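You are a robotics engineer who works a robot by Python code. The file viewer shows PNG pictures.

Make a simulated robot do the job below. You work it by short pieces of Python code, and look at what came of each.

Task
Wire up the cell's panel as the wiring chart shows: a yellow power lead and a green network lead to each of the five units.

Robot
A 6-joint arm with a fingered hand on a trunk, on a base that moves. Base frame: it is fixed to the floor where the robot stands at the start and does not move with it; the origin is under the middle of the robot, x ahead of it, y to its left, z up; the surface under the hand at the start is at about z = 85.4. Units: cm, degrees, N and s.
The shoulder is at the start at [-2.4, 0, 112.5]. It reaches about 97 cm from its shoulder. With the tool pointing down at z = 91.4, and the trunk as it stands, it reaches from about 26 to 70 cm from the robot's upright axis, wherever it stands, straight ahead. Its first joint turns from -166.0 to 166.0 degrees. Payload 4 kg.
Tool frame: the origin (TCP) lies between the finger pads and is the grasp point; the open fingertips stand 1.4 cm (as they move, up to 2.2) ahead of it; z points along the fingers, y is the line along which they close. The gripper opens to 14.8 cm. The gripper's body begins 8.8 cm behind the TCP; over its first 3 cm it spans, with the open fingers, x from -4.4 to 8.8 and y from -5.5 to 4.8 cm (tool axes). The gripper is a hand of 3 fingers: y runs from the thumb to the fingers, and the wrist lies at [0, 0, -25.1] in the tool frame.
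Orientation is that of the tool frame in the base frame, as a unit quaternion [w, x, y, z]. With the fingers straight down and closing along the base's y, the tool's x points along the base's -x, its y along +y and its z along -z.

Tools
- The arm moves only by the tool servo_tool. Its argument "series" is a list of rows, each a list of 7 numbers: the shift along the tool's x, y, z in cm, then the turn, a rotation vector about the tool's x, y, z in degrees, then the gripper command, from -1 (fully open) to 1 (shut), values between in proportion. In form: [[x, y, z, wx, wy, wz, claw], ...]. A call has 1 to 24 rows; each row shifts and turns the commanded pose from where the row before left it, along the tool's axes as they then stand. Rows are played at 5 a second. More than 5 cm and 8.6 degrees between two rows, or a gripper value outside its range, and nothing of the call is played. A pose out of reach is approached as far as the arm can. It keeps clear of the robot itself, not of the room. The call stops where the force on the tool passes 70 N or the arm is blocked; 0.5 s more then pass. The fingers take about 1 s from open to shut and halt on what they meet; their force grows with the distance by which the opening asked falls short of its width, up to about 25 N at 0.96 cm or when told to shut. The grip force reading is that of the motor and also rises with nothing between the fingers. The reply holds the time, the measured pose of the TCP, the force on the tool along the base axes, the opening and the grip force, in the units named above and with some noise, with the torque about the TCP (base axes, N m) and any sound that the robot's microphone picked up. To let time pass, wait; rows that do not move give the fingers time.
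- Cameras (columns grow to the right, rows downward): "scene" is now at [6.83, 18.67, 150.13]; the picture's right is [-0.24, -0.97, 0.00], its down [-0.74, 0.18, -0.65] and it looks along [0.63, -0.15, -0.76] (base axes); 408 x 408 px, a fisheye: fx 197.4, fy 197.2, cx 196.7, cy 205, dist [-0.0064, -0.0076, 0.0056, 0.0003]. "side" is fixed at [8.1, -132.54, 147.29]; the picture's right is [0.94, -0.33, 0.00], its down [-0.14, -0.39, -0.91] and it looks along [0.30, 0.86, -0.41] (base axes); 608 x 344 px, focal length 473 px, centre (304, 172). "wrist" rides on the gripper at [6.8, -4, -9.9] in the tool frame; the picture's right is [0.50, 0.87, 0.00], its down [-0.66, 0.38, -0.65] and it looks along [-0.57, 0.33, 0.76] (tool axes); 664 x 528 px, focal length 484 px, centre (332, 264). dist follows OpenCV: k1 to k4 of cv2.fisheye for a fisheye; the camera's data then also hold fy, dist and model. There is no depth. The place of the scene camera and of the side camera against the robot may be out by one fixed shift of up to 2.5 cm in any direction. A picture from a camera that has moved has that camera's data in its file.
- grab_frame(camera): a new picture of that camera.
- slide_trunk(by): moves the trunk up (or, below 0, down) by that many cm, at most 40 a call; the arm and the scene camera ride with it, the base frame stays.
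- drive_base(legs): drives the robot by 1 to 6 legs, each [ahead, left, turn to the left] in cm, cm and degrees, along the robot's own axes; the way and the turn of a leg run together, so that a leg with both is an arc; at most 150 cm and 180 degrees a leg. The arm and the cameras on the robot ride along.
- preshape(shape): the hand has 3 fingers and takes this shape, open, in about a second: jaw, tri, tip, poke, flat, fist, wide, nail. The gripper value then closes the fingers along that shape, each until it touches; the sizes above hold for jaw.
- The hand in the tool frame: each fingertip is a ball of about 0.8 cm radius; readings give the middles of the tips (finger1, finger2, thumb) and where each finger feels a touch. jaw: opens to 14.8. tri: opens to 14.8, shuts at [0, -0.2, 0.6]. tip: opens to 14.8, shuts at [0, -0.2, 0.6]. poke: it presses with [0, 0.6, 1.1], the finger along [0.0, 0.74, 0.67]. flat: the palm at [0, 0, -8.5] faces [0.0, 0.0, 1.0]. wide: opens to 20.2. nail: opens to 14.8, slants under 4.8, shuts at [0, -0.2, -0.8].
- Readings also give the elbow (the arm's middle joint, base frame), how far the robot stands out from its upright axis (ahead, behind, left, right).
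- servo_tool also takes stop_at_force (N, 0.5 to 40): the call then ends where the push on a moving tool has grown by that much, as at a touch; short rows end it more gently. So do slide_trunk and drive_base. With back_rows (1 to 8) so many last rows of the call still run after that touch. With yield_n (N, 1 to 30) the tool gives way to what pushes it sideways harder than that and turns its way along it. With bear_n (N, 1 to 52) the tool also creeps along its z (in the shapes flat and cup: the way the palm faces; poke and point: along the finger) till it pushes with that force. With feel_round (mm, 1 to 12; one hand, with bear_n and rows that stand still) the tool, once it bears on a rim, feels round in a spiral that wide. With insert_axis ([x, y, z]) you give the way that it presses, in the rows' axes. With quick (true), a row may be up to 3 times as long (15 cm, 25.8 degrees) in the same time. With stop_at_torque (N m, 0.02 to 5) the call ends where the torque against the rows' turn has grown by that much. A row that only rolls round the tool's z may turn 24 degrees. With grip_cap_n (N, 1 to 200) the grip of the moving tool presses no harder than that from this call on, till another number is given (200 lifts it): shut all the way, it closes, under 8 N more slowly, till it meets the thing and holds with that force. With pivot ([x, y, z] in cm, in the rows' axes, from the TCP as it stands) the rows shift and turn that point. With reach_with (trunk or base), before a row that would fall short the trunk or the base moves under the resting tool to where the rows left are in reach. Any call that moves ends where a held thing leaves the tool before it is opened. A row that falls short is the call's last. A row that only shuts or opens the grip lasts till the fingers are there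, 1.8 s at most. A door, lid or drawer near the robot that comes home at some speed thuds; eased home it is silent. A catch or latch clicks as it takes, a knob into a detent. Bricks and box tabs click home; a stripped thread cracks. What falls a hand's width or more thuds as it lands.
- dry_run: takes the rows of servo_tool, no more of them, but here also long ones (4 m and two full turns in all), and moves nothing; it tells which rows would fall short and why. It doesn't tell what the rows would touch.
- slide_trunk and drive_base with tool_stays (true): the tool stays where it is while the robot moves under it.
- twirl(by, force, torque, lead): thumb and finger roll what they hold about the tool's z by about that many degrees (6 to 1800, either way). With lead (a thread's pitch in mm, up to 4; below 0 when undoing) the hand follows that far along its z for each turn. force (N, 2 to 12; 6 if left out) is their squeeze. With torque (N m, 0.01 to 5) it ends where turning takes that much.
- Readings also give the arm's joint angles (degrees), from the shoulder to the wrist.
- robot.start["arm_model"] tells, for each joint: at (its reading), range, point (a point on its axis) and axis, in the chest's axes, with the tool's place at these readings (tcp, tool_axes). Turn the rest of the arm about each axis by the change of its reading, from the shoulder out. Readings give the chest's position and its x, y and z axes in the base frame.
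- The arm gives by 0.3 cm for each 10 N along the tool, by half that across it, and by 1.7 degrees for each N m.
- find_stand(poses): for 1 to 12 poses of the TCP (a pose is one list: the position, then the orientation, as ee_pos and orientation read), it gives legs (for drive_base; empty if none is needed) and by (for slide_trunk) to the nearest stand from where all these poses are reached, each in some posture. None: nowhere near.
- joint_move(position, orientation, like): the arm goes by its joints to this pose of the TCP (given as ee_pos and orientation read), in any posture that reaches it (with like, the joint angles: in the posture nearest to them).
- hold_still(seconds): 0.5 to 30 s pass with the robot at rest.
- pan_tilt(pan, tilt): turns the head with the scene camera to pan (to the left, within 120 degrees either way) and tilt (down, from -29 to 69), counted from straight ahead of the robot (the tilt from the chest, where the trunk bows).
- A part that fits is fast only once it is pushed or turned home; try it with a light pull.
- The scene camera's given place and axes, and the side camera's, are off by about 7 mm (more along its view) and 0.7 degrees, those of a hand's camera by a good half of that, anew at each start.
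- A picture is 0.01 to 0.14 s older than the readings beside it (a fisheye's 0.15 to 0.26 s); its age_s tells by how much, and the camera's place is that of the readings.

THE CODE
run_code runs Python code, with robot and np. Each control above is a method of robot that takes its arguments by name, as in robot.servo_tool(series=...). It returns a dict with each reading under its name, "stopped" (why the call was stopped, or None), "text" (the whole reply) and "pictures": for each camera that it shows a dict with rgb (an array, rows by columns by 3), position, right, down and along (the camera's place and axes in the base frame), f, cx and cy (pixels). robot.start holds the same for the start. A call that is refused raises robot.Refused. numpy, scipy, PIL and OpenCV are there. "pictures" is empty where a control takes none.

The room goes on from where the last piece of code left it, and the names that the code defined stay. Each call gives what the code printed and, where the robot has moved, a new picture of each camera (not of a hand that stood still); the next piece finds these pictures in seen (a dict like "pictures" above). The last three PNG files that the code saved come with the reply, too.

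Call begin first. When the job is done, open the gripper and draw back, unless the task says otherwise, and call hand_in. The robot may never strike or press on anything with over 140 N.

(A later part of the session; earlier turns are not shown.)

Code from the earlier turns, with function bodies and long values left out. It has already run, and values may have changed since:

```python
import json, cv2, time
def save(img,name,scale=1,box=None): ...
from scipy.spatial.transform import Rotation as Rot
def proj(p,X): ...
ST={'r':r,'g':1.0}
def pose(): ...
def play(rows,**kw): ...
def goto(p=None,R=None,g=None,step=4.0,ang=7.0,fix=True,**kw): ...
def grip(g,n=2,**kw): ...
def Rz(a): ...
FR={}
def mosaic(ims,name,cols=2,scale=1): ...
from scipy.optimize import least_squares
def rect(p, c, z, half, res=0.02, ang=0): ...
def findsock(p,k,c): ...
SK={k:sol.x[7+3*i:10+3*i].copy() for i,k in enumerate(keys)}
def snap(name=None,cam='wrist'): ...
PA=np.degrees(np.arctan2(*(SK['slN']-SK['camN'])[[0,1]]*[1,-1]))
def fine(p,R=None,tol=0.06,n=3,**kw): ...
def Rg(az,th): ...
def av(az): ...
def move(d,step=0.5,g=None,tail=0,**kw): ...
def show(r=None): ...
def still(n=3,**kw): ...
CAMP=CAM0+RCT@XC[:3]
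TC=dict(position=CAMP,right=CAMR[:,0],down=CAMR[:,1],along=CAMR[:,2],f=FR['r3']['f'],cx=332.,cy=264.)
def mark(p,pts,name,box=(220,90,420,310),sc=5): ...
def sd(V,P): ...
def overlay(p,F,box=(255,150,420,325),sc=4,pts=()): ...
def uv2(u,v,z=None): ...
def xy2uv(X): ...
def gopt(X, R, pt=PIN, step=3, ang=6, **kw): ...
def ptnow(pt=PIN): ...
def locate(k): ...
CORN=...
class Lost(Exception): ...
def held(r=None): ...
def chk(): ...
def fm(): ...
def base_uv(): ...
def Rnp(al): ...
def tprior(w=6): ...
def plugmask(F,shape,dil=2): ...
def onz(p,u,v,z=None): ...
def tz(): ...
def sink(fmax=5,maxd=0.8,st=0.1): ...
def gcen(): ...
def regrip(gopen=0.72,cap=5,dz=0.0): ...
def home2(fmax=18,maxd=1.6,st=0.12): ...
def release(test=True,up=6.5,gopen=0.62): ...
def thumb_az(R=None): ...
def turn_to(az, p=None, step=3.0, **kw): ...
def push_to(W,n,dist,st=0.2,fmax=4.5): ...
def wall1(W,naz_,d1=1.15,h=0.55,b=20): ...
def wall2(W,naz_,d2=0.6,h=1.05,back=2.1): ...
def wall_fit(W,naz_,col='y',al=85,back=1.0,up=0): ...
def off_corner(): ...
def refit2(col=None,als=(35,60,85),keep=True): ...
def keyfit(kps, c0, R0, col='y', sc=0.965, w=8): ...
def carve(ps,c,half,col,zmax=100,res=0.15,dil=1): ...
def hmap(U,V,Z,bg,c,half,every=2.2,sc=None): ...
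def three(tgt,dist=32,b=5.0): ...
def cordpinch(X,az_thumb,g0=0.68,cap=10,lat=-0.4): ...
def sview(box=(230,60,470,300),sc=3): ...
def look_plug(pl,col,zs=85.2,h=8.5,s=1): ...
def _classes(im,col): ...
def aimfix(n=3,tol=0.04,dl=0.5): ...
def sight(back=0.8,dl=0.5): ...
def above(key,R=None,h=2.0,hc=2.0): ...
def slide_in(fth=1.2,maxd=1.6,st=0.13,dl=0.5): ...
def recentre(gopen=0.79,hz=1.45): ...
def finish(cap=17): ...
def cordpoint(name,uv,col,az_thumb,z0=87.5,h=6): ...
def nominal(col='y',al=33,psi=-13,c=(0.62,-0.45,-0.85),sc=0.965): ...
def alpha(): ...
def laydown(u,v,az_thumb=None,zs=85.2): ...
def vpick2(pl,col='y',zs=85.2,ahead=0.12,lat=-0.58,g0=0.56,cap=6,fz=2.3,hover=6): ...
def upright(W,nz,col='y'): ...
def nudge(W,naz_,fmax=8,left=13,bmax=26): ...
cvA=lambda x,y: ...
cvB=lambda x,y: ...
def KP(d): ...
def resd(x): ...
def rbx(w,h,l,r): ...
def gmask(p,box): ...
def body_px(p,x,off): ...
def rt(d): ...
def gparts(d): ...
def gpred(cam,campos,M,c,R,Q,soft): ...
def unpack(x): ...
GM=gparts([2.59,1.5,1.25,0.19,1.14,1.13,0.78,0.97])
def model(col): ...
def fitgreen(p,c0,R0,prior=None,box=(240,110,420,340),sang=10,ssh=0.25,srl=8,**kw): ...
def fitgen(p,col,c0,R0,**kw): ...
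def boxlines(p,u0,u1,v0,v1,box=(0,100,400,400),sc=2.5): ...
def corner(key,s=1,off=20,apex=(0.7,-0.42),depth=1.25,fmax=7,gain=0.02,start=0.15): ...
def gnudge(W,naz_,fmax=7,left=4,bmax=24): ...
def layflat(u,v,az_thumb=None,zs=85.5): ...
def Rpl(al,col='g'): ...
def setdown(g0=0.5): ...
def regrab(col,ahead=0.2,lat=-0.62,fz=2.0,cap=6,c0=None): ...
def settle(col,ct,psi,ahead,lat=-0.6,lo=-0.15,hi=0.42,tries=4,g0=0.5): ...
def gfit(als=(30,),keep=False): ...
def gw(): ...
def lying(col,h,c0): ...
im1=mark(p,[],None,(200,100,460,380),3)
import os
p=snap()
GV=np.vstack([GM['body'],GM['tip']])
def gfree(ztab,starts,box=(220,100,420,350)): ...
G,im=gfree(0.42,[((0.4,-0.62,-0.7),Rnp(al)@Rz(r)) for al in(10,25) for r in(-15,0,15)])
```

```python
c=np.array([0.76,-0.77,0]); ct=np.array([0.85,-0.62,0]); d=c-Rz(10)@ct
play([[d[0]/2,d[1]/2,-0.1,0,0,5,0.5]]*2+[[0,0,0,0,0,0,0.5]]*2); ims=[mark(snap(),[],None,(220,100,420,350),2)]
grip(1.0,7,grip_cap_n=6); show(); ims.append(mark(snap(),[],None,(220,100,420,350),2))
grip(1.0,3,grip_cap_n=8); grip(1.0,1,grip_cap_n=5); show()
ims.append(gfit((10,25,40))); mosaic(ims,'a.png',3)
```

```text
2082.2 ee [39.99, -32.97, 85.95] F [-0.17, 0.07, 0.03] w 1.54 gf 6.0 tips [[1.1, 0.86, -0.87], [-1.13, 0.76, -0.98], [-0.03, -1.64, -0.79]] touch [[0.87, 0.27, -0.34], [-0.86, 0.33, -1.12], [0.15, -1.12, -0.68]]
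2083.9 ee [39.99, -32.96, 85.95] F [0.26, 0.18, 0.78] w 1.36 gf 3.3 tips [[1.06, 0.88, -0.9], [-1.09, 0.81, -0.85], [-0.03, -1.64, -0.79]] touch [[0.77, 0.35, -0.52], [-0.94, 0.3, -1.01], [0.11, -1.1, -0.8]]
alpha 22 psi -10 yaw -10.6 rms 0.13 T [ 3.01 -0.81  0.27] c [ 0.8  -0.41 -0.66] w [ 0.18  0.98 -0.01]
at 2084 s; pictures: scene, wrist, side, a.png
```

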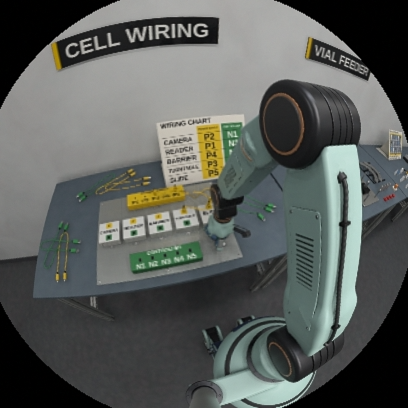

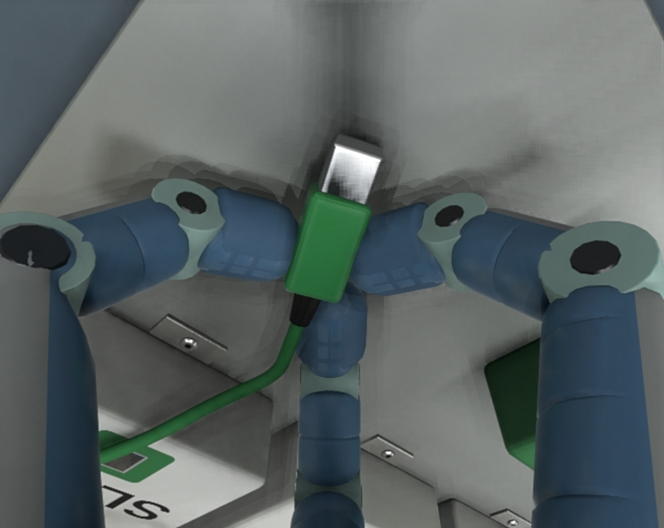

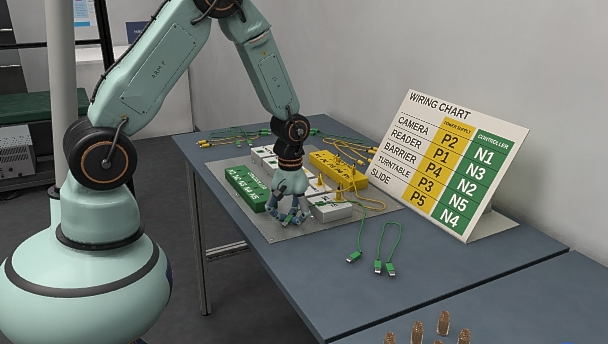

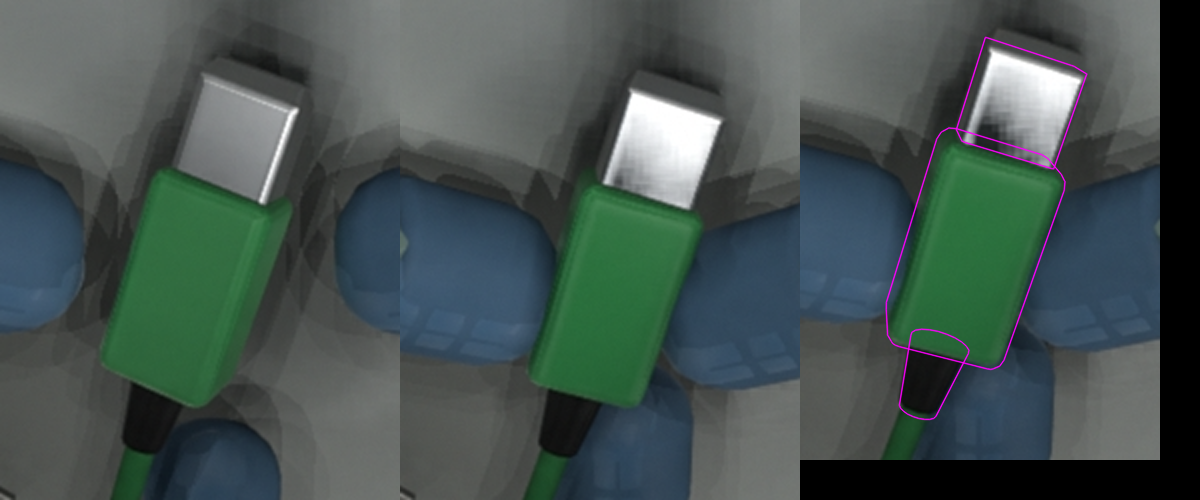

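```python
print(CORN)
BOX={'ctl':(28.75,35.4,-30.35,-5.42),'sup':(57.5,64.5,-30.45,-5.4)}
for k,v in zip(['cam','rd','ba','tt','sl'],[2.55,-7.69,-17.9,-28.12,-38.31]): BOX[k]=(42.05,50.8,v-4.3,v+4.3)
SEATED=['slP','P5','ttP','P3']
def handpts():
    P=[];tips=np.array(ST['r']['fingertips'])
    for t,az in zip(tips,(30,150,270)):
        e=np.array([np.cos(np.radians(az)),np.sin(np.radians(az)),0]); r=np.linalg.norm(t[:2])
        ch=[(t,0.8),(e*(r+2.2)+[0,0,-1.7],1.15),(e*(r+3.8)+[0,0,-4.4],1.35),(e*4.2+[0,0,-8.5],1.5)]
        for (a,ra),(b,rb) in zip(ch[:-1],ch[1:]):
            for s in(0,0.33,0.66): P.append(np.r_[a+(b-a)*s,ra+(rb-ra)*s])
    P+=[[6.8,-4,-10.2,2.3],[6.0,-3.5,-12.5,2.6],[0,0,-11,4.8]]
    return np.array(P)
def clear(p,R,H=None):
    H=handpts() if H is None else H; X=H[:,:3]@R.T+p; c,s=np.cos(np.radians(PA)),np.sin(np.radians(PA))
    U=np.array([xy2uv(x)[:2] for x in X]); z=X[:,2]; out=[((z-H[:,3]-85.5).min(),'panel')]
    for k,b in BOX.items():
        d=np.linalg.norm(np.stack([np.maximum(0,np.maximum(b[0]-U[:,0],U[:,0]-b[1])),np.maximum(0,np.maximum(b[2]-U[:,1],U[:,1]-b[3])),np.maximum(0,z-88.76)],1),axis=1)-H[:,3]
        out.append((d.min(),k+str(d.argmin())))
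    for k in SEATED:
        d=np.hypot(np.linalg.norm(X[:,:2]-SK[k][:2],axis=1),np.maximum(0,z-91.2))-0.85-H[:,3]; out.append((d.min(),k+'_'+str(d.argmin())))
    return min(out)
def pinchpt():
    F=ST['F']; a=F['R'][:,2]; T=ST['T']; tc=ST['r']['touch']; tips=np.array(ST['r']['fingertips'])
    M=(tips[0]+tips[2])/2+[0,0,0.1]; return T+a*((M-T)@a)
def gplan(C,naz_,beta=26,depth=0.7):
    n=av(naz_); F=ST['F']; a=F['R'][:,2]; T=ST['T']; w=gw(); psi=np.degrees(np.arctan2(-w[0],w[1]))
    G=pinchpt(); up=np.cross(w,a); up*=np.sign(up[0]*a[2]-up[2]*a[0]); E=T+(0.56 if ST['roll'] else 0.39)*up
    Rv=Rg(naz_+psi+90,0); ax=np.cross([0,0,1.],n); RB=lambda b:Rot.from_rotvec(ax*np.radians(b)).as_matrix()@Rv
    R=RB(beta); e=R@(E-G); L=np.hypot(e@n,e[2]); th0=np.degrees(np.arctan2(-e[2],e@n)); E0=C-[0,0,depth]-ax*(e@ax)
    GP=lambda th:E0+L*(-np.cos(np.radians(th))*n+[0,0,np.sin(np.radians(th))])
    H=handpts(); cl=[clear(GP(t)-R@G,R,H) for t in np.linspace(th0,82,6)]+[clear(GP(th0)-n*0.8-R@G,R,H)]+[clear(GP(82)-RB(b)@G,RB(b),H) for b in(13,0)]
    return dict(n=n,ax=ax,RB=RB,G=G,E=E,L=L,th0=th0,GP=GP,cl=min(cl),azt=naz_+psi+90,beta=beta,C=C)
CFR=uv2(28.75,-30.35,88.76)
for az in(0,15,30,45,60,75):
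    P=gplan(CFR,PA+az); print(az,'L %.2f th0 %.0f'%(P['L'],P['th0']),P['cl'],P['azt'],P['G'])
print(base_uv())
```

```text
{'R': (array([ 47.34, -36.63,  88.76]), np.float64(52.641338111163506)), 'L': (array([40.67, 12.4 , 88.76]), np.float64(-37.358661888836494)), 'CR': (array([ 32.53, -26.26,  88.76]), np.float64(52.641338111163506)), 'CL': (array([29.19, -1.55, 88.76]), np.float64(-37.358661888836494)), 'RR': (array([ 56.01, -35.47,  88.76]), np.float64(142.6413381111635))}
0 L 2.76 th0 40 (np.float64(1.3024940306760104), 'ctl21') 87.0906374213053 [ 0.53 -0.36 -0.77]
15 L 2.76 th0 40 (np.float64(1.384014470400121), 'ctl2') 102.0906374213053 [ 0.53 -0.36 -0.77]
30 L 2.76 th0 40 (np.float64(1.1565975331384708), 'ctl3') 117.0906374213053 [ 0.53 -0.36 -0.77]
45 L 2.76 th0 40 (np.float64(0.785241628022227), 'ctl3') 132.0906374213053 [ 0.53 -0.36 -0.77]
60 L 2.76 th0 40 (np.float64(0.32376167834632796), 'ctl3') 147.0906374213053 [ 0.53 -0.36 -0.77]
75 L 2.76 th0 40 (np.float64(-0.06763038020514522), 'ctl3') 162.0906374213053 [ 0.53 -0.36 -0.77]
[ -3.5  -40.16]
at 2084 s; pictures: none, as the robot has not moved
```

```python
def gready(P,gap=0.7):
    R=P['RB'](P['beta']); p=P['GP'](P['th0'])-P['n']*gap-R@P['G']
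    z=max(p[2]+3.5,92.0); p0=pose()[0]
    if p0[2]<z-0.2: move([0,0,z-p0[2]],1.0); chk()
    turn_to(P['azt'],np.r_[(p-P['n']*0.8)[:2],z],step=2); chk()
    goto(p-P['n']*0.8+[0,0,1.8],R,step=1); chk(); goto(p-P['n']*0.4,R,step=0.5,stop_at_force=3); chk()
    r=fine(p,R,step=0.4,stop_at_force=2); chk(); P['f0']=still(3); print('f0',P['f0'],r['stopped'])
    C=P['C']; return mark(snap(),[(C,(255,0,0)),(C-[0,0,0.7],(255,0,0)),(ptnow(P['E']),(0,255,255))],None,(220,80,420,350),2)
P=gplan(CFR,PA+15); im=gready(P); mosaic([im,gfit((22,),keep=True)],'a.png',2); show()
```

```text
f0 [ 0.06 -0.27 -0.12] None
alpha 22 psi -12 yaw -12.8 rms 0.14 T [ 3.11 -0.98  0.23] c [ 0.91 -0.5  -0.7 ] w [ 0.22  0.97 -0.02]
2097.7 ee [29.24, -28.05, 89.41] F [0.06, -0.27, -0.12] w 1.33 gf 3.8 tips [[1.1, 0.89, -0.83], [-1.01, 0.83, -0.94], [-0.03, -1.64, -0.79]] touch [[0.9, 0.29, -0.59], [-0.81, 0.4, -1.03], [0.07, -1.07, -0.71]]
at 2098 s; pictures: scene, wrist, side, a.png
```

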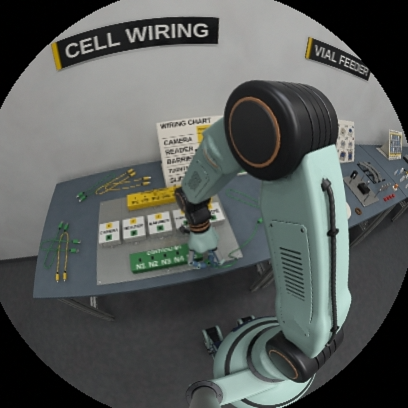

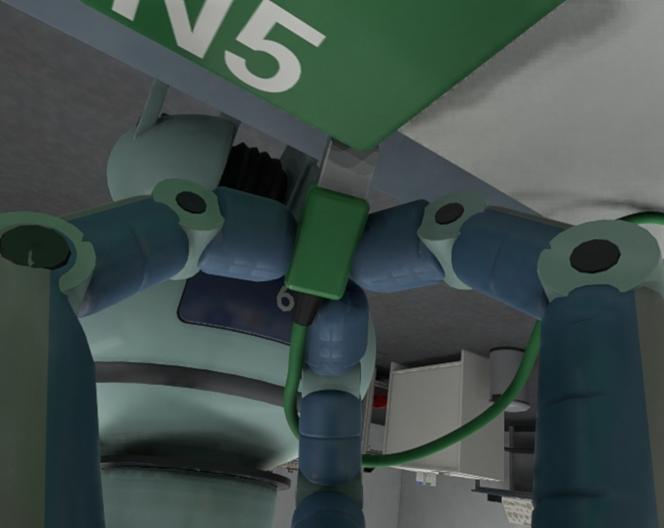

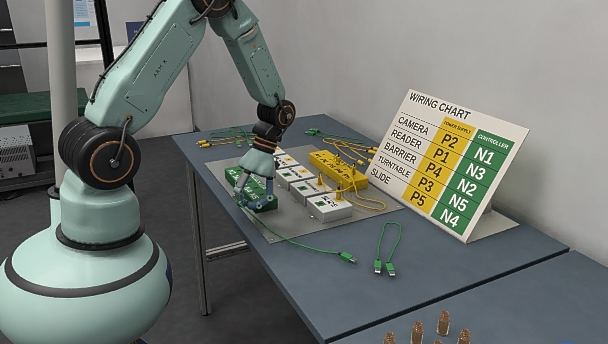

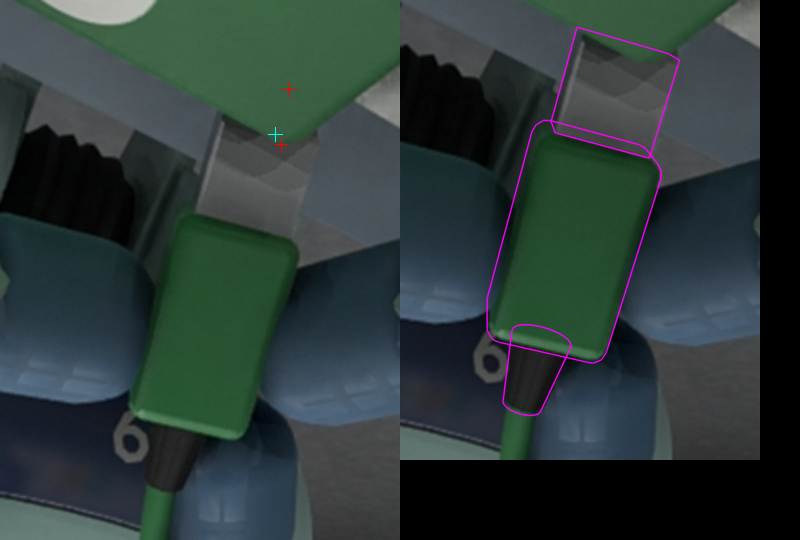

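```python
def garc(P,thend=80,N0=2.2,fmax=6.5,untilt=True):
    n=P['n']; L=P['L']; G=P['G']; f0=P['f0']; out=[]; ims=[]; th0=np.radians(P['th0']); pic=lambda:mark(snap(),[],None,(220,100,420,350),2)
    s0=ptnow(G)@n; z0=P['GP'](P['th0'])[2]
    for j in range(12):
        move(n*0.13,0.3,tail=3); f=fm()-f0; s=ptnow(G)@n-s0
        if -f@n>0.6: break
    else: raise Lost('no edge')
    sc=s0+s-0.05; print('contact after %.2f'%s,np.round(f,1)); chk()
    for j in range(45):
        g=ptnow(G); s=g@n-sc; th=np.arccos(np.clip(np.cos(th0)-s/L,-1,1)); N=-f@n; lead=g[2]-z0-L*(np.sin(th)-np.sin(th0))
        out.append('%.0f:%.1f,%.1f,%.1f(%.2f)'%(np.degrees(th),N,f@P['ax'],f[2],lead))
        if np.degrees(th)>thend or N>fmax or not held(): break
        if N>N0+0.8 and lead<0.28 and th<np.radians(60): d=[0,0,0.1]
        else:
            ds=min(0.16,max(0.05,0.16*np.sin(th))); t2=np.arccos(np.clip(np.cos(th)-ds/L,-1,1)); dz=L*(np.sin(t2)-np.sin(th))
            if N<0.8: dz*=0.3
            d=n*ds+[0,0,float(np.clip(dz-0.5*(lead-0.1),0,0.2))]
        move(d,0.3,tail=3); f=fm()-f0
    print(' '.join(out)); show(); ims.append(pic()); chk()
    if N>fmax: return ims
    if untilt:
        X=ptnow(G); out=[]
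        for b in np.linspace(P['beta'],0,6)[1:]:
            gopt(X,P['RB'](b),G,ang=3); f=still(3)-f0; out.append('%.0f:%.1f,%.1f,%.1f'%(b,-f@n,f@P['ax'],f[2]))
            if -f@n>fmax or not held(): break
        print(' '.join(out)); ims.append(pic()); chk()
    move(-n*0.6,0.3); move([0,0,2.6]-n*0.6,0.6,tail=2); chk(); show()
    ims.append(gfit((70,88)))
    return ims
ims=garc(P); mosaic(ims,'a.png',3)
```

```text
contact after 0.78 [-0.9  0.1 -0.1]
42:0.8,0.5,-0.1(-0.09) 37:0.2,0.7,-0.2(0.24) 46:1.4,0.1,0.2(-0.02) 51:1.3,-0.1,0.2(-0.15) 54:1.2,-0.1,-0.0(0.07) 58:1.8,0.3,0.7(-0.06) 58:0.9,0.3,-0.2(0.07) 64:1.4,0.0,0.1(0.07) 67:1.6,0.2,-0.0(0.16) 71:0.9,-0.1,0.0(0.01) 72:1.5,-0.4,-0.1(0.23) 77:1.4,0.5,0.2(-0.01) 80:1.4,0.4,-0.1(0.14) 84:1.2,0.3,-0.1(0.12)
2115.2 ee [31.64, -27.17, 90.49] F [-1.18, -0.5, -0.19] w 1.24 gf 3.5 tips [[1.1, 0.89, -0.83], [-1.06, 0.58, -1.01], [0.03, -1.57, -0.73]] touch [[0.88, 0.33, -0.66], [-0.43, 0.41, -0.94], [0.29, -1.11, -0.41]]
21:1.3,0.3,-0.0 16:1.0,0.2,0.1 10:1.3,0.4,0.1 5:1.3,0.4,-0.2 0:0.5,0.2,0.4
2124.9 ee [30.93, -27.49, 92.67] F [-0.19, 0.11, 0.16] w 1.13 gf 3.2 tips [[1.02, 1.01, -0.72], [-0.81, 0.46, -1.0], [0.03, -1.57, -0.73]] touch [[0.83, 0.47, -0.34], [-0.26, 0.24, -0.98], [0.2, -1.01, -0.44]]
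alpha 66 psi -24 yaw -15.4 rms 0.34 T [ 0.98 -0.43  3.01] c [ 0.05 -0.03  0.79] w [0.26 0.96 0.06]
at 2125 s; pictures: scene, wrist, side, a.png
```

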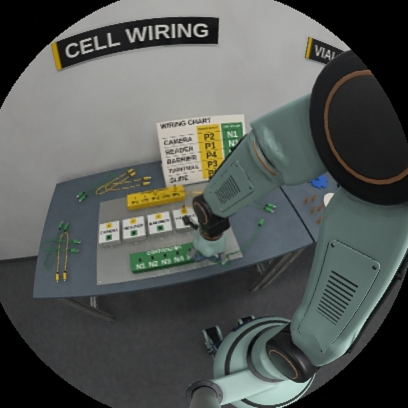

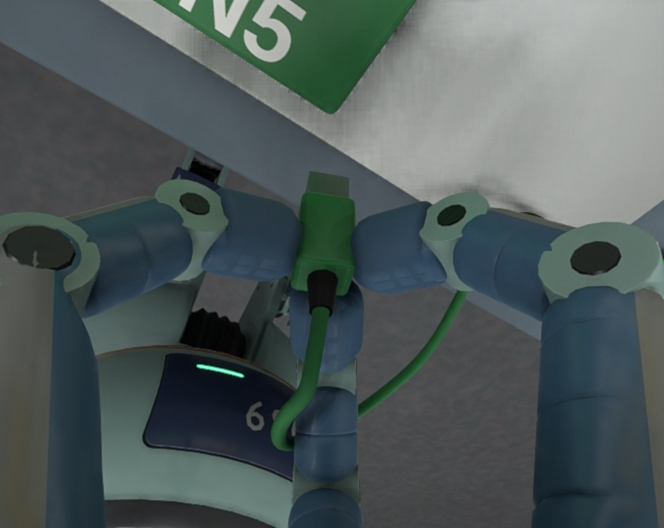

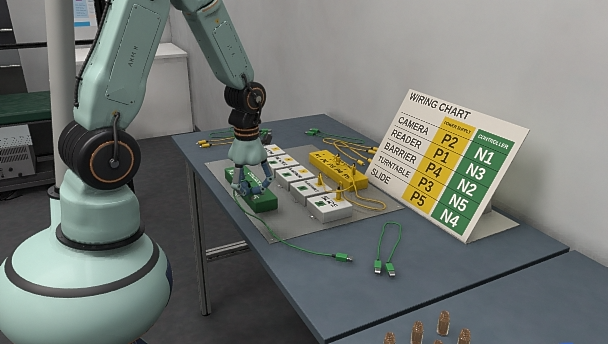

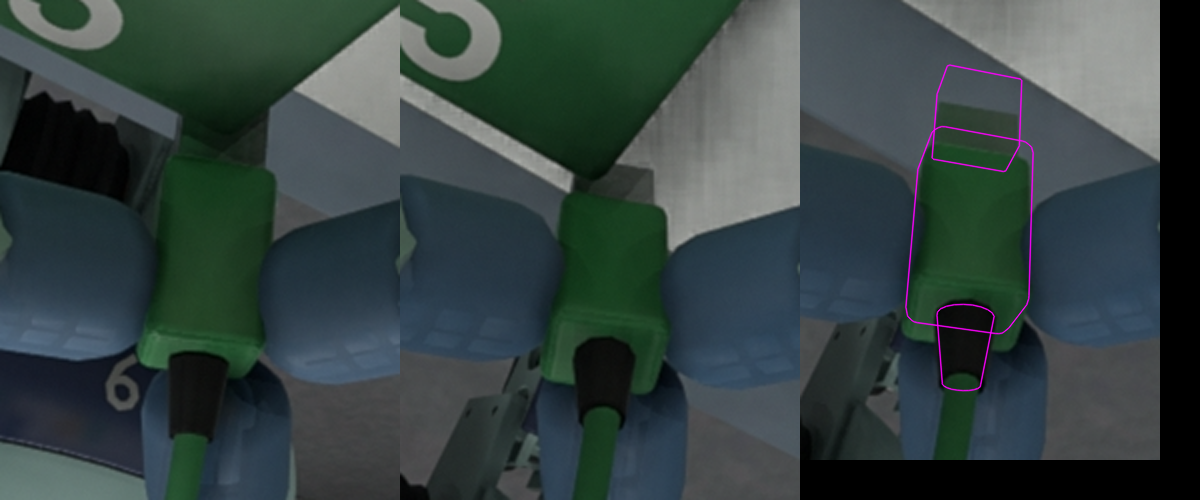

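```python
R=Rg(PA+180-18,0); p=SK['ttN']+[0,0,5.0]-R@[0.4,-0.3,0]
print(clear(p,R),clear(p-[0,0,3.6],R))
move([0,0,1.1],1.0); turn_to(PA+180-18,p,step=1.5); chk(); still(2); show()
im=gfit((75,88)); save(im,'b.png'); save(mark(FR['n1'],[],None,(260,140,400,330),5),'a.png')
```

```text
(np.float64(3.320373098779978), 'ttP_2') (np.float64(1.3200000000000045), 'tt0')
2129.0 ee [47.12, -22.69, 93.84] F [-0.06, 0.13, -0.23] w 1.12 gf 3.7 tips [[1.06, 1.05, -0.79], [-0.81, 0.46, -1.0], [0.03, -1.57, -0.73]] touch [[0.79, 0.48, -0.43], [-0.2, 0.32, -0.99], [0.36, -1.03, -0.41]]
alpha 79 psi -24 yaw -19.1 rms 0.14 T [ 0.58 -0.28  2.73] c [ 0.16 -0.09  0.34] w [0.33 0.94 0.02]
at 2129 s; pictures: scene, wrist, side, b.png, a.png
```

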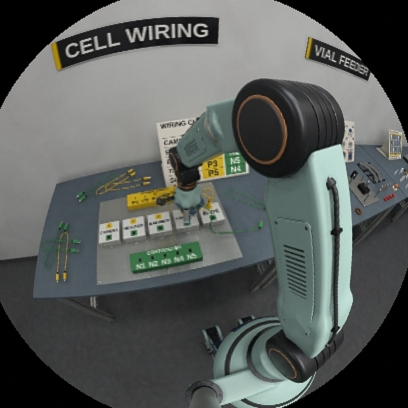

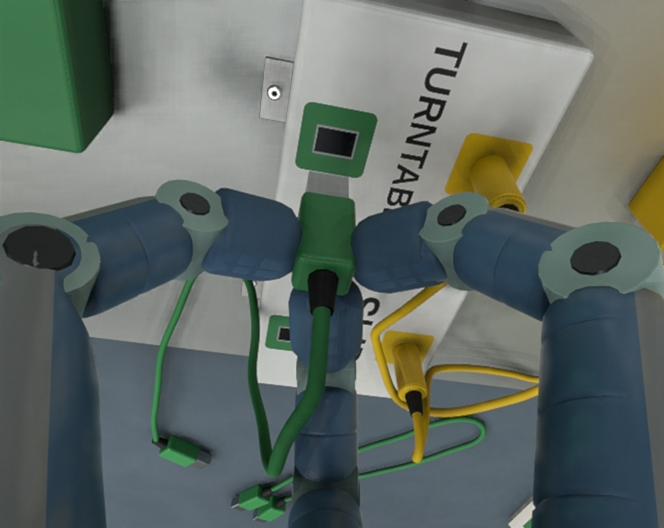

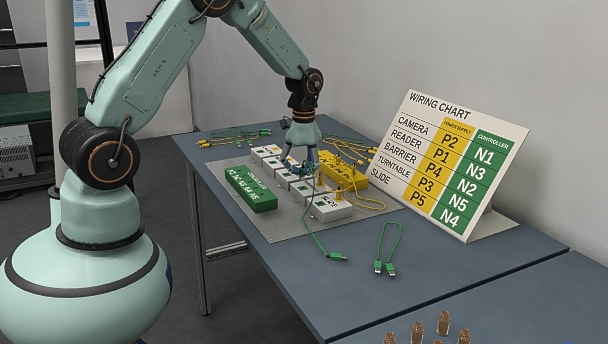

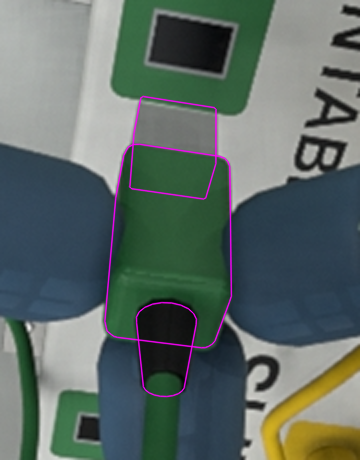

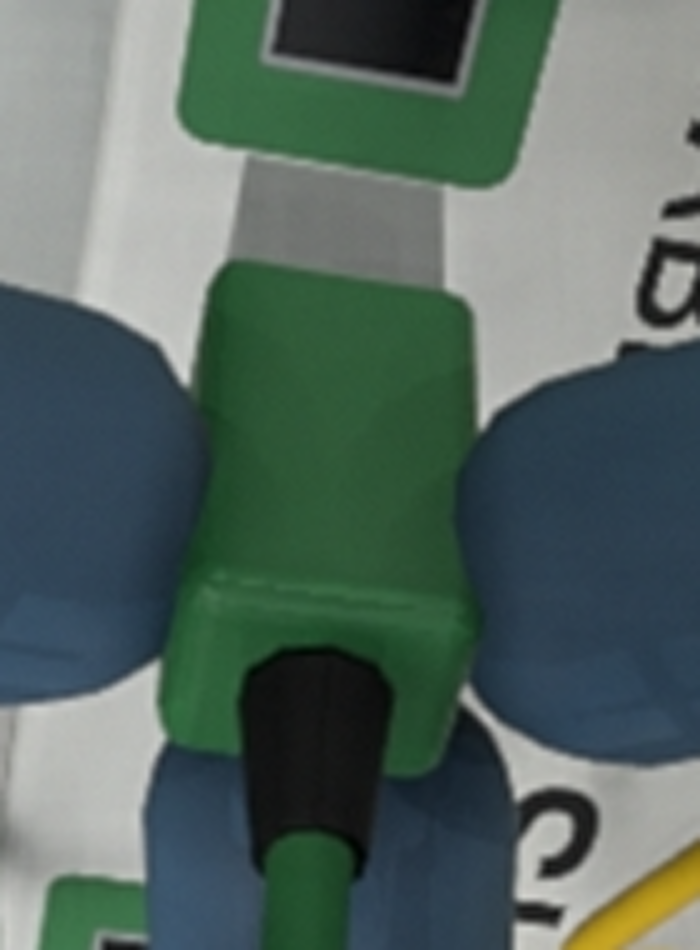

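```python
p=FR['n1']; b=findsock(p,'ttN',SK['ttN']); print(b, SK['ttN'])
im,X=rect(p,b[1],88.76,1.6,0.005,ang=PA); save(im,'a.png'); 
g=im.astype(float).mean(2); n=g.shape[0]//2
print('row',[(round((i-n)*0.005,2),int(g[n-20:n+20,i].mean())) for i in list(range(n-180,n-60,8))+list(range(n+60,n+180,8))])
print('col',[(round((i-n)*0.005,2),int(g[i,n-20:n+20].mean())) for i in list(range(n-180,n-60,8))+list(range(n+60,n+180,8))])
```

```text
(np.float64(0.2157249305478182), array([ 47.17, -22.  ,  88.76]), 1.534, np.float64(1.44), np.float64(1.08)) [ 46.97 -22.07  88.76]
row [(-0.9, 70), (-0.86, 69), (-0.82, 69), (-0.78, 69), (-0.74, 68), (-0.7, 69), (-0.66, 69), (-0.62, 70), (-0.58, 71), (-0.54, 95), (-0.5, 130), (-0.46, 107), (-0.42, 39), (-0.38, 19), (-0.34, 25), (0.3, 28), (0.34, 27), (0.38, 23), (0.42, 50), (0.46, 107), (0.5, 121), (0.54, 90), (0.58, 72), (0.62, 71), (0.66, 71), (0.7, 70), (0.74, 70), (0.78, 70), (0.82, 70), (0.86, 70)]
col [(-0.9, 66), (-0.86, 67), (-0.82, 65), (-0.78, 64), (-0.74, 68), (-0.7, 103), (-0.66, 107), (-0.62, 43), (-0.58, 12), (-0.54, 16), (-0.5, 15), (-0.46, 15), (-0.42, 14), (-0.38, 14), (-0.34, 14), (0.3, 35), (0.34, 36), (0.38, 38), (0.42, 39), (0.46, 40), (0.5, 40), (0.54, 41), (0.58, 38), (0.62, 49), (0.66, 117), (0.7, 135), (0.74, 92), (0.78, 77), (0.82, 77), (0.86, 77)]
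at 2129 s; pictures: a.png
```

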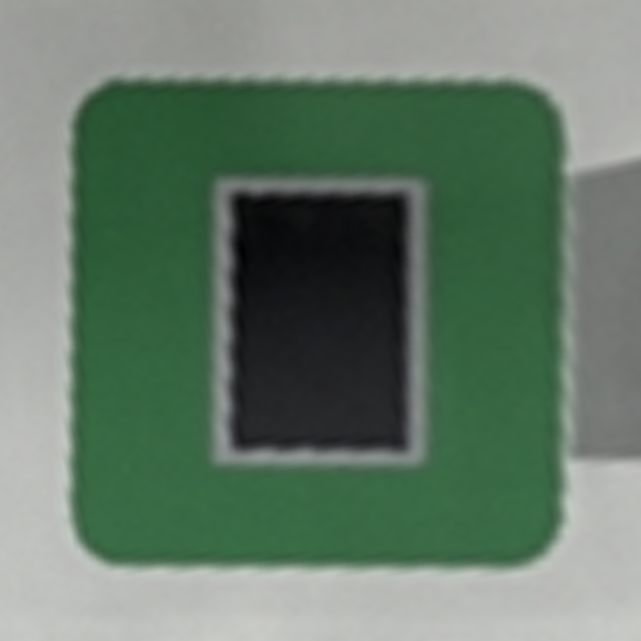

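```python
def gcorr(k=0.955):
    F=ST['F']; ST['T']=CAMP+k*(F['tip']-CAMP); ST['pc']=CAMP+k*(F['x'][:3]-CAMP)
def Rins(sg=1):
    F=ST['F']; a=F['R'][:,2]; w=F['R'][:,0]; w=w*np.sign(w[1] if abs(w[1])>0.3 else w[0]); u=av(PA)*sg; dn=np.array([0,0,-1.])
    return np.stack([u,np.cross(dn,u),dn],1)@np.stack([w,np.cross(a,w),a],1).T
def nrect(c,hu=0.72,hv=0.52): return np.array([c+av(PA)*hu*i+av(PA+90)*hv*j for i,j in((1,1),(1,-1),(-1,-1),(-1,1))])
def nsockfit(p,c0):
    u0=proj(p,c0)[0]; x0,y0=np.round(u0).astype(int); H=44
    im=p['rgb'][y0-H:y0+H,x0-H:x0+H].astype(float); m=plugmask(ST['F'],p['rgb'].shape,3)[y0-H:y0+H,x0-H:x0+H].ravel()
    ys,xs=np.mgrid[y0-H:y0+H,x0-H:x0+H]; P=np.stack([xs.ravel(),ys.ravel()],1).astype(float)
    V=proj(p,nrect(c0)); d0=sd(V,P); Y=(im[...,1]-im[...,0]).ravel(); m=m|((im[...,2]-im[...,1]>8)&(im[...,2]-im[...,0]>15)).ravel()
    bg=np.median(Y[(d0>5)&(d0<11)&~m]); g=np.clip((0.85-Y/bg)/0.65,0,1); best=None
    for s0 in [(0,0),(6,0),(-6,0),(0,6),(0,-6)]:
        x=np.array(s0,float)
        for soft in(2,0.8):
            sel=(~m)&(np.abs(sd(V+x,P))<(7 if soft>1 else 4))
            if sel.sum()<60: break
            so=least_squares(lambda x:1/(1+np.exp(np.clip(sd(V+x,P[sel])/soft,-30,30)))-g[sel],x,max_nfev=12); x=so.x
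        else:
            e=np.sqrt(np.mean(so.fun**2))
            if best is None or e<best[0]: best=(e,x)
    e,x=best; return np.ravel(onz(p,u0+x,88.76)),e,V+x
def gaim(n=3,tol=0.035,dl=0.7):
    for i in range(n+1):
        p=snap(); c,e,V=nsockfit(p,ST['c']); R=pose()[1]
        uT=proj(TC,ST['T']-0.04*ST['F']['R'][:,2]+R.T@[0,0,-dl])[0]; X=np.ravel(onz(p,uT,88.76)); err=c-X
        print('aim err',np.round(err[:2],3),'fit %.2f'%e)
        if e>0.3 or np.linalg.norm(err)>0.6: save(overlay(p,ST['F'],(270,120,390,250),4),'a.png'); raise Lost('socket fit')
        ST['c']=c
        if np.linalg.norm(err)<tol or i==n: break
        move(err*0.8,0.3,tail=2)
    im=overlay(p,ST['F'],(270,120,390,250),4)
    cv2.polylines(im,[np.round(((V-(270,120)+0.5)*4-0.5)*8).astype(np.int32)],True,(0,255,255),1,cv2.LINE_AA,3)
    return im
gcorr(); R=Rins(1); print(thumb_az(),np.degrees(np.arccos(-R[2,2])),clear(SK['ttN']-R@ST['T']-[0,0,1.1],R))
gopt(SK['ttN']+[0,0,2.2],R,ST['T'],step=1); fine(SK['ttN']+[0,0,2.2]-R@ST['T'],R); still(2)
p,c=locate('ttN'); print(c); ST['c']=c; ims=[overlay(p,ST['F'],(270,100,390,250),3)]
sight(back=0.7,dl=0.7); ims.append(gaim()); mosaic(ims,'a.png',2); show()
```

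```text
169.12722935476418 10.83549735667686 (np.float64(1.003292435272013), 'tt18')
[ 47.16 -22.12  88.76]
aim err [-0.08  0.13] fit 0.10
aim err [0.05 0.03] fit 0.10
aim err [-0.05  0.03] fit 0.12
aim err [-0.05  0.03] fit 0.10
2136.7 ee [47.2, -22.08, 92.16] F [0.21, 0.16, -0.31] w 1.12 gf 3.7 tips [[1.06, 1.05, -0.79], [-0.81, 0.46, -1.0], [0.03, -1.57, -0.73]] touch [[0.87, 0.38, -0.4], [-0.22, 0.34, -0.99], [0.32, -0.92, -0.3]]
at 2137 s; pictures: scene, wrist, side, a.png
```

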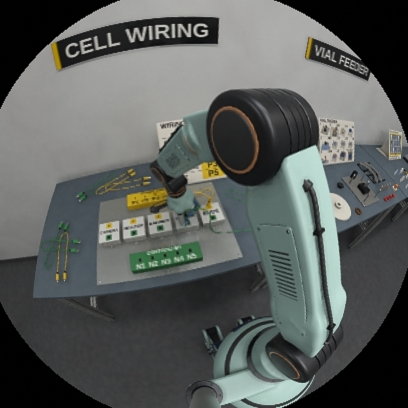

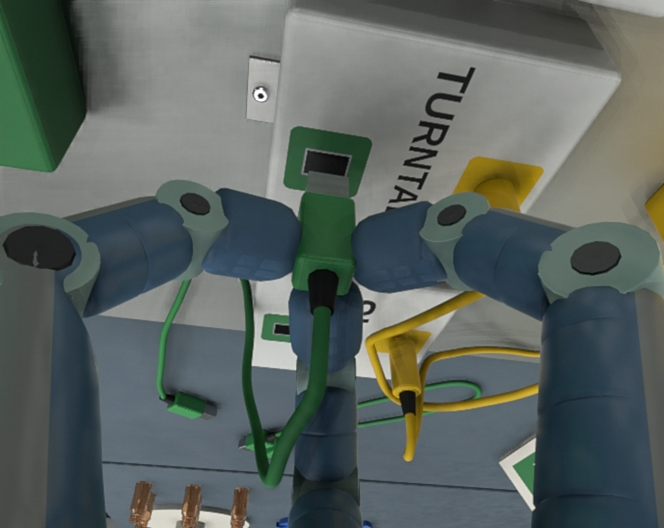

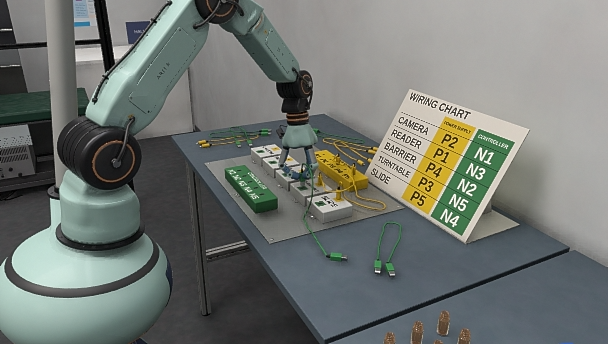

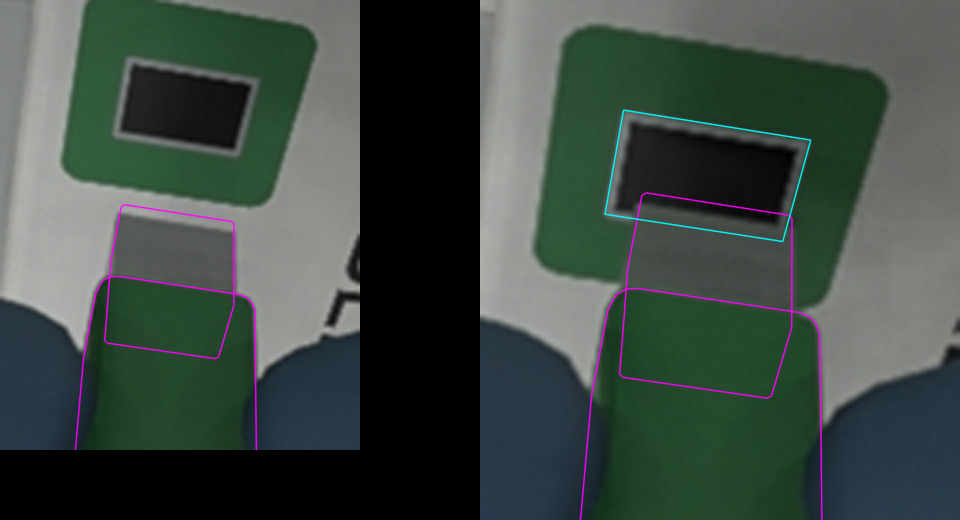

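```python
def gpic(): return overlay(snap(),ST['F'],(280,130,380,230),4)
def gslide(fth=0.9,maxd=1.5,st=0.12,dl=0.7):
    f0=still(3); out=[]; ST['f0']=f0
    move(ST['d']*0.15-[0,0,dl],0.3,tail=3); d=0.15; ims=[gpic()]
    while d<maxd:
        move(ST['d']*st,0.3,tail=3); d+=st; f=fm()-f0; out.append('%.2f %s'%(tz(),np.round(f,1)))
        if np.linalg.norm(f)>fth: break
    print('; '.join(out)); return ims+[gpic()]
ims=gslide(); mosaic(ims,'a.png',2); show()
```

```text
0.18 [-0.4 -0.2 -0.1]; -0.02 [ 0.2 -0.1  1.1]
2140.5 ee [47.27, -22.3, 91.05] F [0.21, 0.4, 1.15] w 1.11 gf 3.6 tips [[1.06, 1.05, -0.79], [-0.81, 0.46, -1.0], [-0.03, -1.41, -0.63]] touch [[0.73, 0.4, -0.39], [-0.3, 0.28, -1.15], [0.33, -1.0, -0.33]]
at 2141 s; pictures: scene, wrist, side, a.png
```

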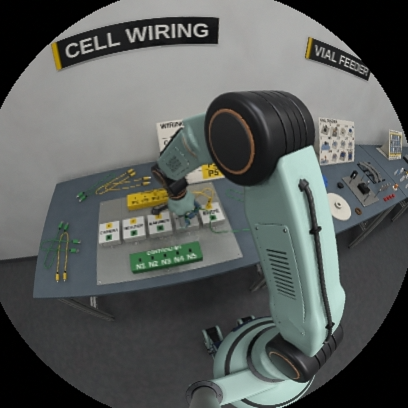

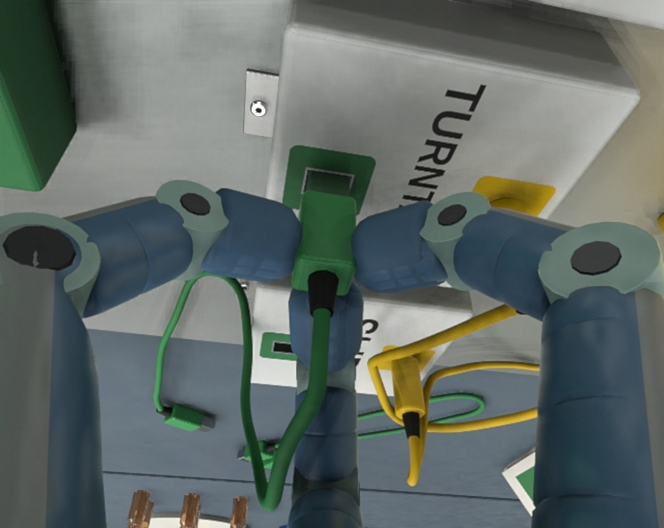

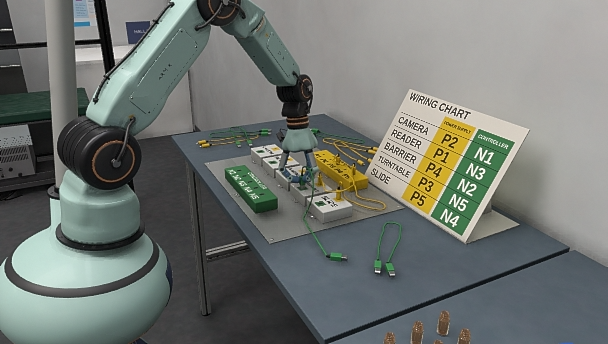

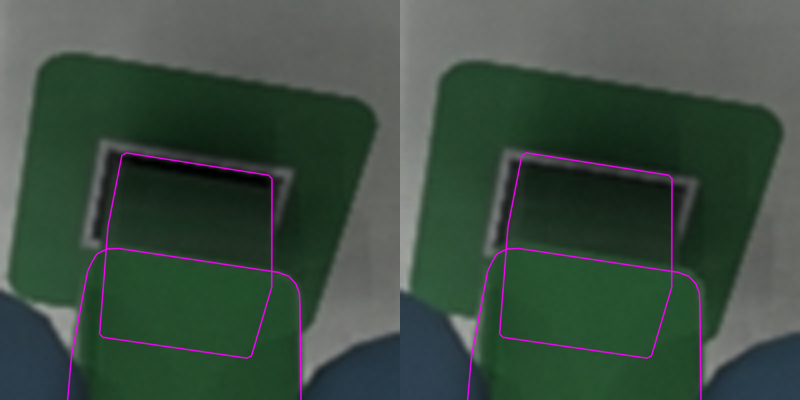

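```python
sink(3.5,0.6); save(gpic(),'a.png')
```

```text
-0.07 [0.  0.1 1.8]; 0.11 [0.  0.5 1.9]; 0.09 [-0.2  0.2  2.7]; -0.19 [-0.3 -0.   3.4]; -0.23 [0.2 0.  4.7]
2145.4 ee [47.11, -22.22, 90.84] F [0.15, 0.52, 4.68] w 1.12 gf 5.1 tips [[0.98, 0.99, -0.81], [-0.84, 0.6, -0.99], [0.05, -1.55, -0.8]] touch [[0.73, 0.38, -0.37], [-0.18, 0.34, -1.07], [0.29, -0.96, -0.29]]
at 2145 s; pictures: scene, wrist, side, a.png
```

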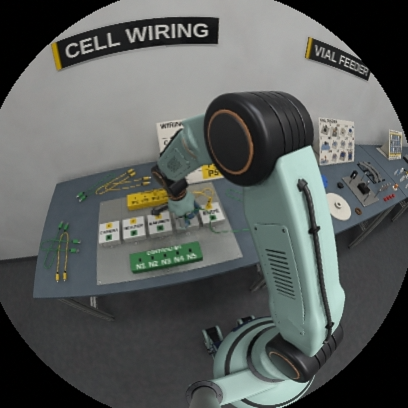

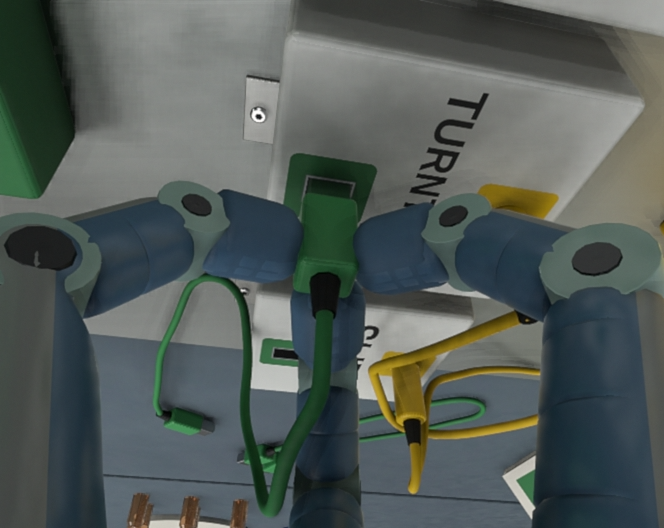

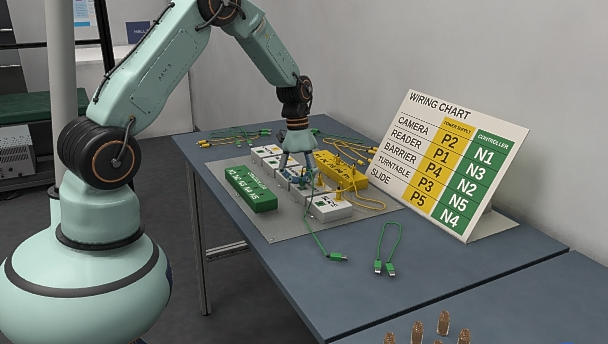

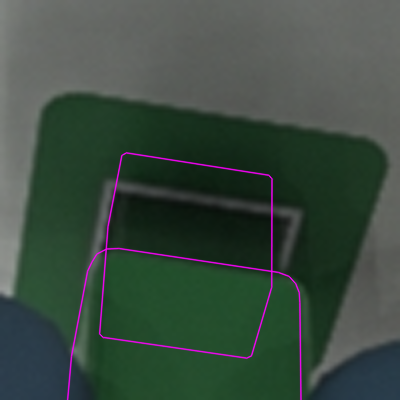

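```python
grip(1.0,3,grip_cap_n=11); show(); ims=[gpic()]
sink(9,0.7); ims.append(gpic()); mosaic(ims,'a.png',2)
```

```text
2146.1 ee [47.08, -22.05, 90.87] F [-0.24, 0.69, 3.76] w 1.12 gf 11.0 tips [[0.98, 0.99, -0.81], [-0.81, 0.53, -0.96], [0.05, -1.55, -0.8]] touch [[0.72, 0.37, -0.2], [-0.27, 0.28, -1.05], [0.39, -1.04, -0.36]]
-0.46 [-0.9  1.4  3. ]; -0.47 [-0.4 -0.1  5.8]; -0.48 [-0.1 -0.6  7.7]; -0.47 [-0.7 -0.7  9.4]
2149.7 ee [47.24, -22.16, 90.6] F [-0.72, -0.18, 9.38] w 1.13 gf 10.9 tips [[0.98, 0.99, -0.81], [-0.79, 0.53, -1.02], [0.05, -1.55, -0.8]] touch [[0.79, 0.41, -0.14], [-0.21, 0.3, -0.99], [0.47, -0.94, -0.19]]
at 2150 s; pictures: scene, wrist, side, a.png
```

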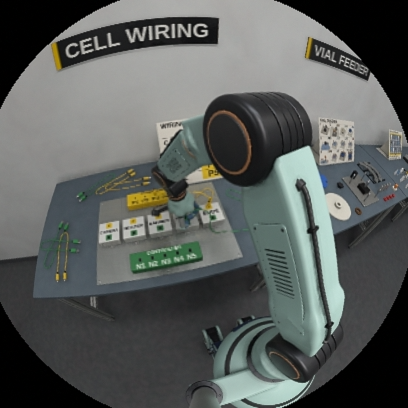

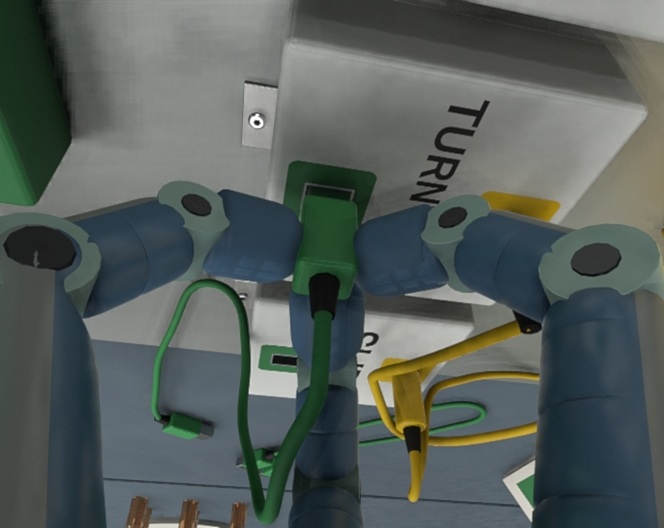

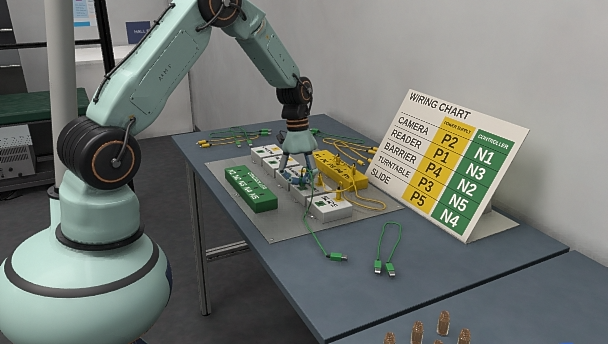

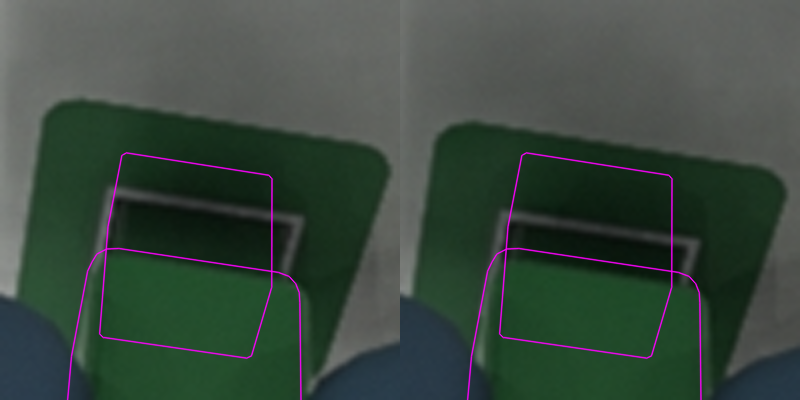

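```python
grip(1.0,3,grip_cap_n=17); h=home2(fmax=20); print(h); save(gpic(),'a.png')
```

```text
1.80 [-0.1 -0.8 12.2] d0.1; 1.89 [-0.6 -1.1 14.3] d0.1; 1.86 [-0.4 -1.  16.4] d0.1; 1.41 [ 0.3 -2.2 11.9] d0.1; 1.39 [-0.2 -0.7 11.9] d0.1; 1.36 [ 0.  -1.2 13.7] d0.1; 1.23 [ 0.  -1.3 16. ] d0.1; 1.08 [ 0.1 -1.7 14.6] d0.1; 1.03 [-0.2 -1.  16.3] d0.1; 0.77 [-0.4 -0.8 11.2] d0.1['heard: snap']; 0.76 [ 0.2 -1.  12.4] d0.1; 0.74 [-0.1 -1.3 14.7] d0.1
2161.6 ee [47.28, -22.44, 89.5] F [-0.06, -1.26, 14.69] w 1.23 gf 16.5 tips [[0.91, 1.07, -0.93], [-0.68, 0.32, -1.16], [0.04, -1.51, -0.91]] touch [[0.58, 0.56, -0.27], [-0.1, 0.28, -0.92], [0.42, -0.96, -0.29]]
True
at 2162 s; pictures: scene, wrist, side, a.png
```

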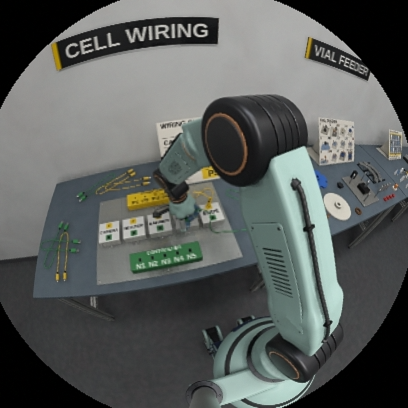

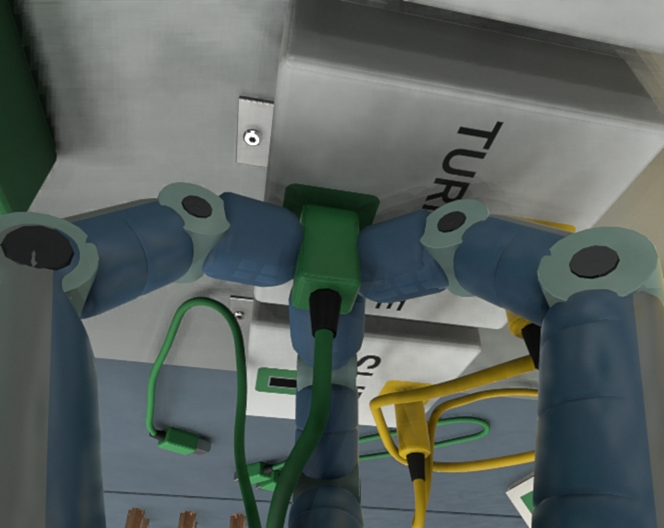

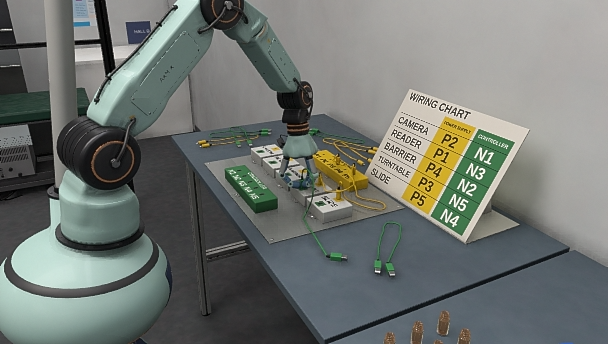

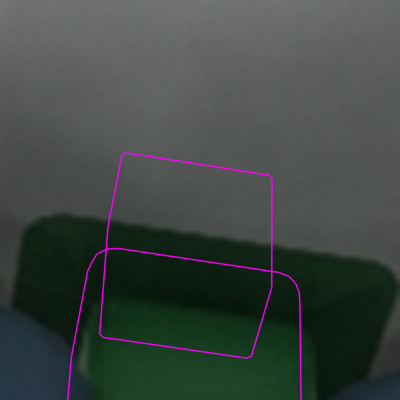

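```python
print(release()); SEATED.append('ttN')
save(snap()['rgb'],'a.png')
```

```text
pull 0.87 [ 2.17 -0.46 -3.9 ]
2173.3 ee [47.26, -22.46, 95.97] F [0.15, -0.42, -0.54] w 2.75 gf 0.0 tips [[1.95, 1.09, -0.78], [-1.87, 1.01, -0.91], [-0.04, -2.19, -0.83]] touch None
True
at 2173 s; pictures: scene, wrist, side, a.png
```

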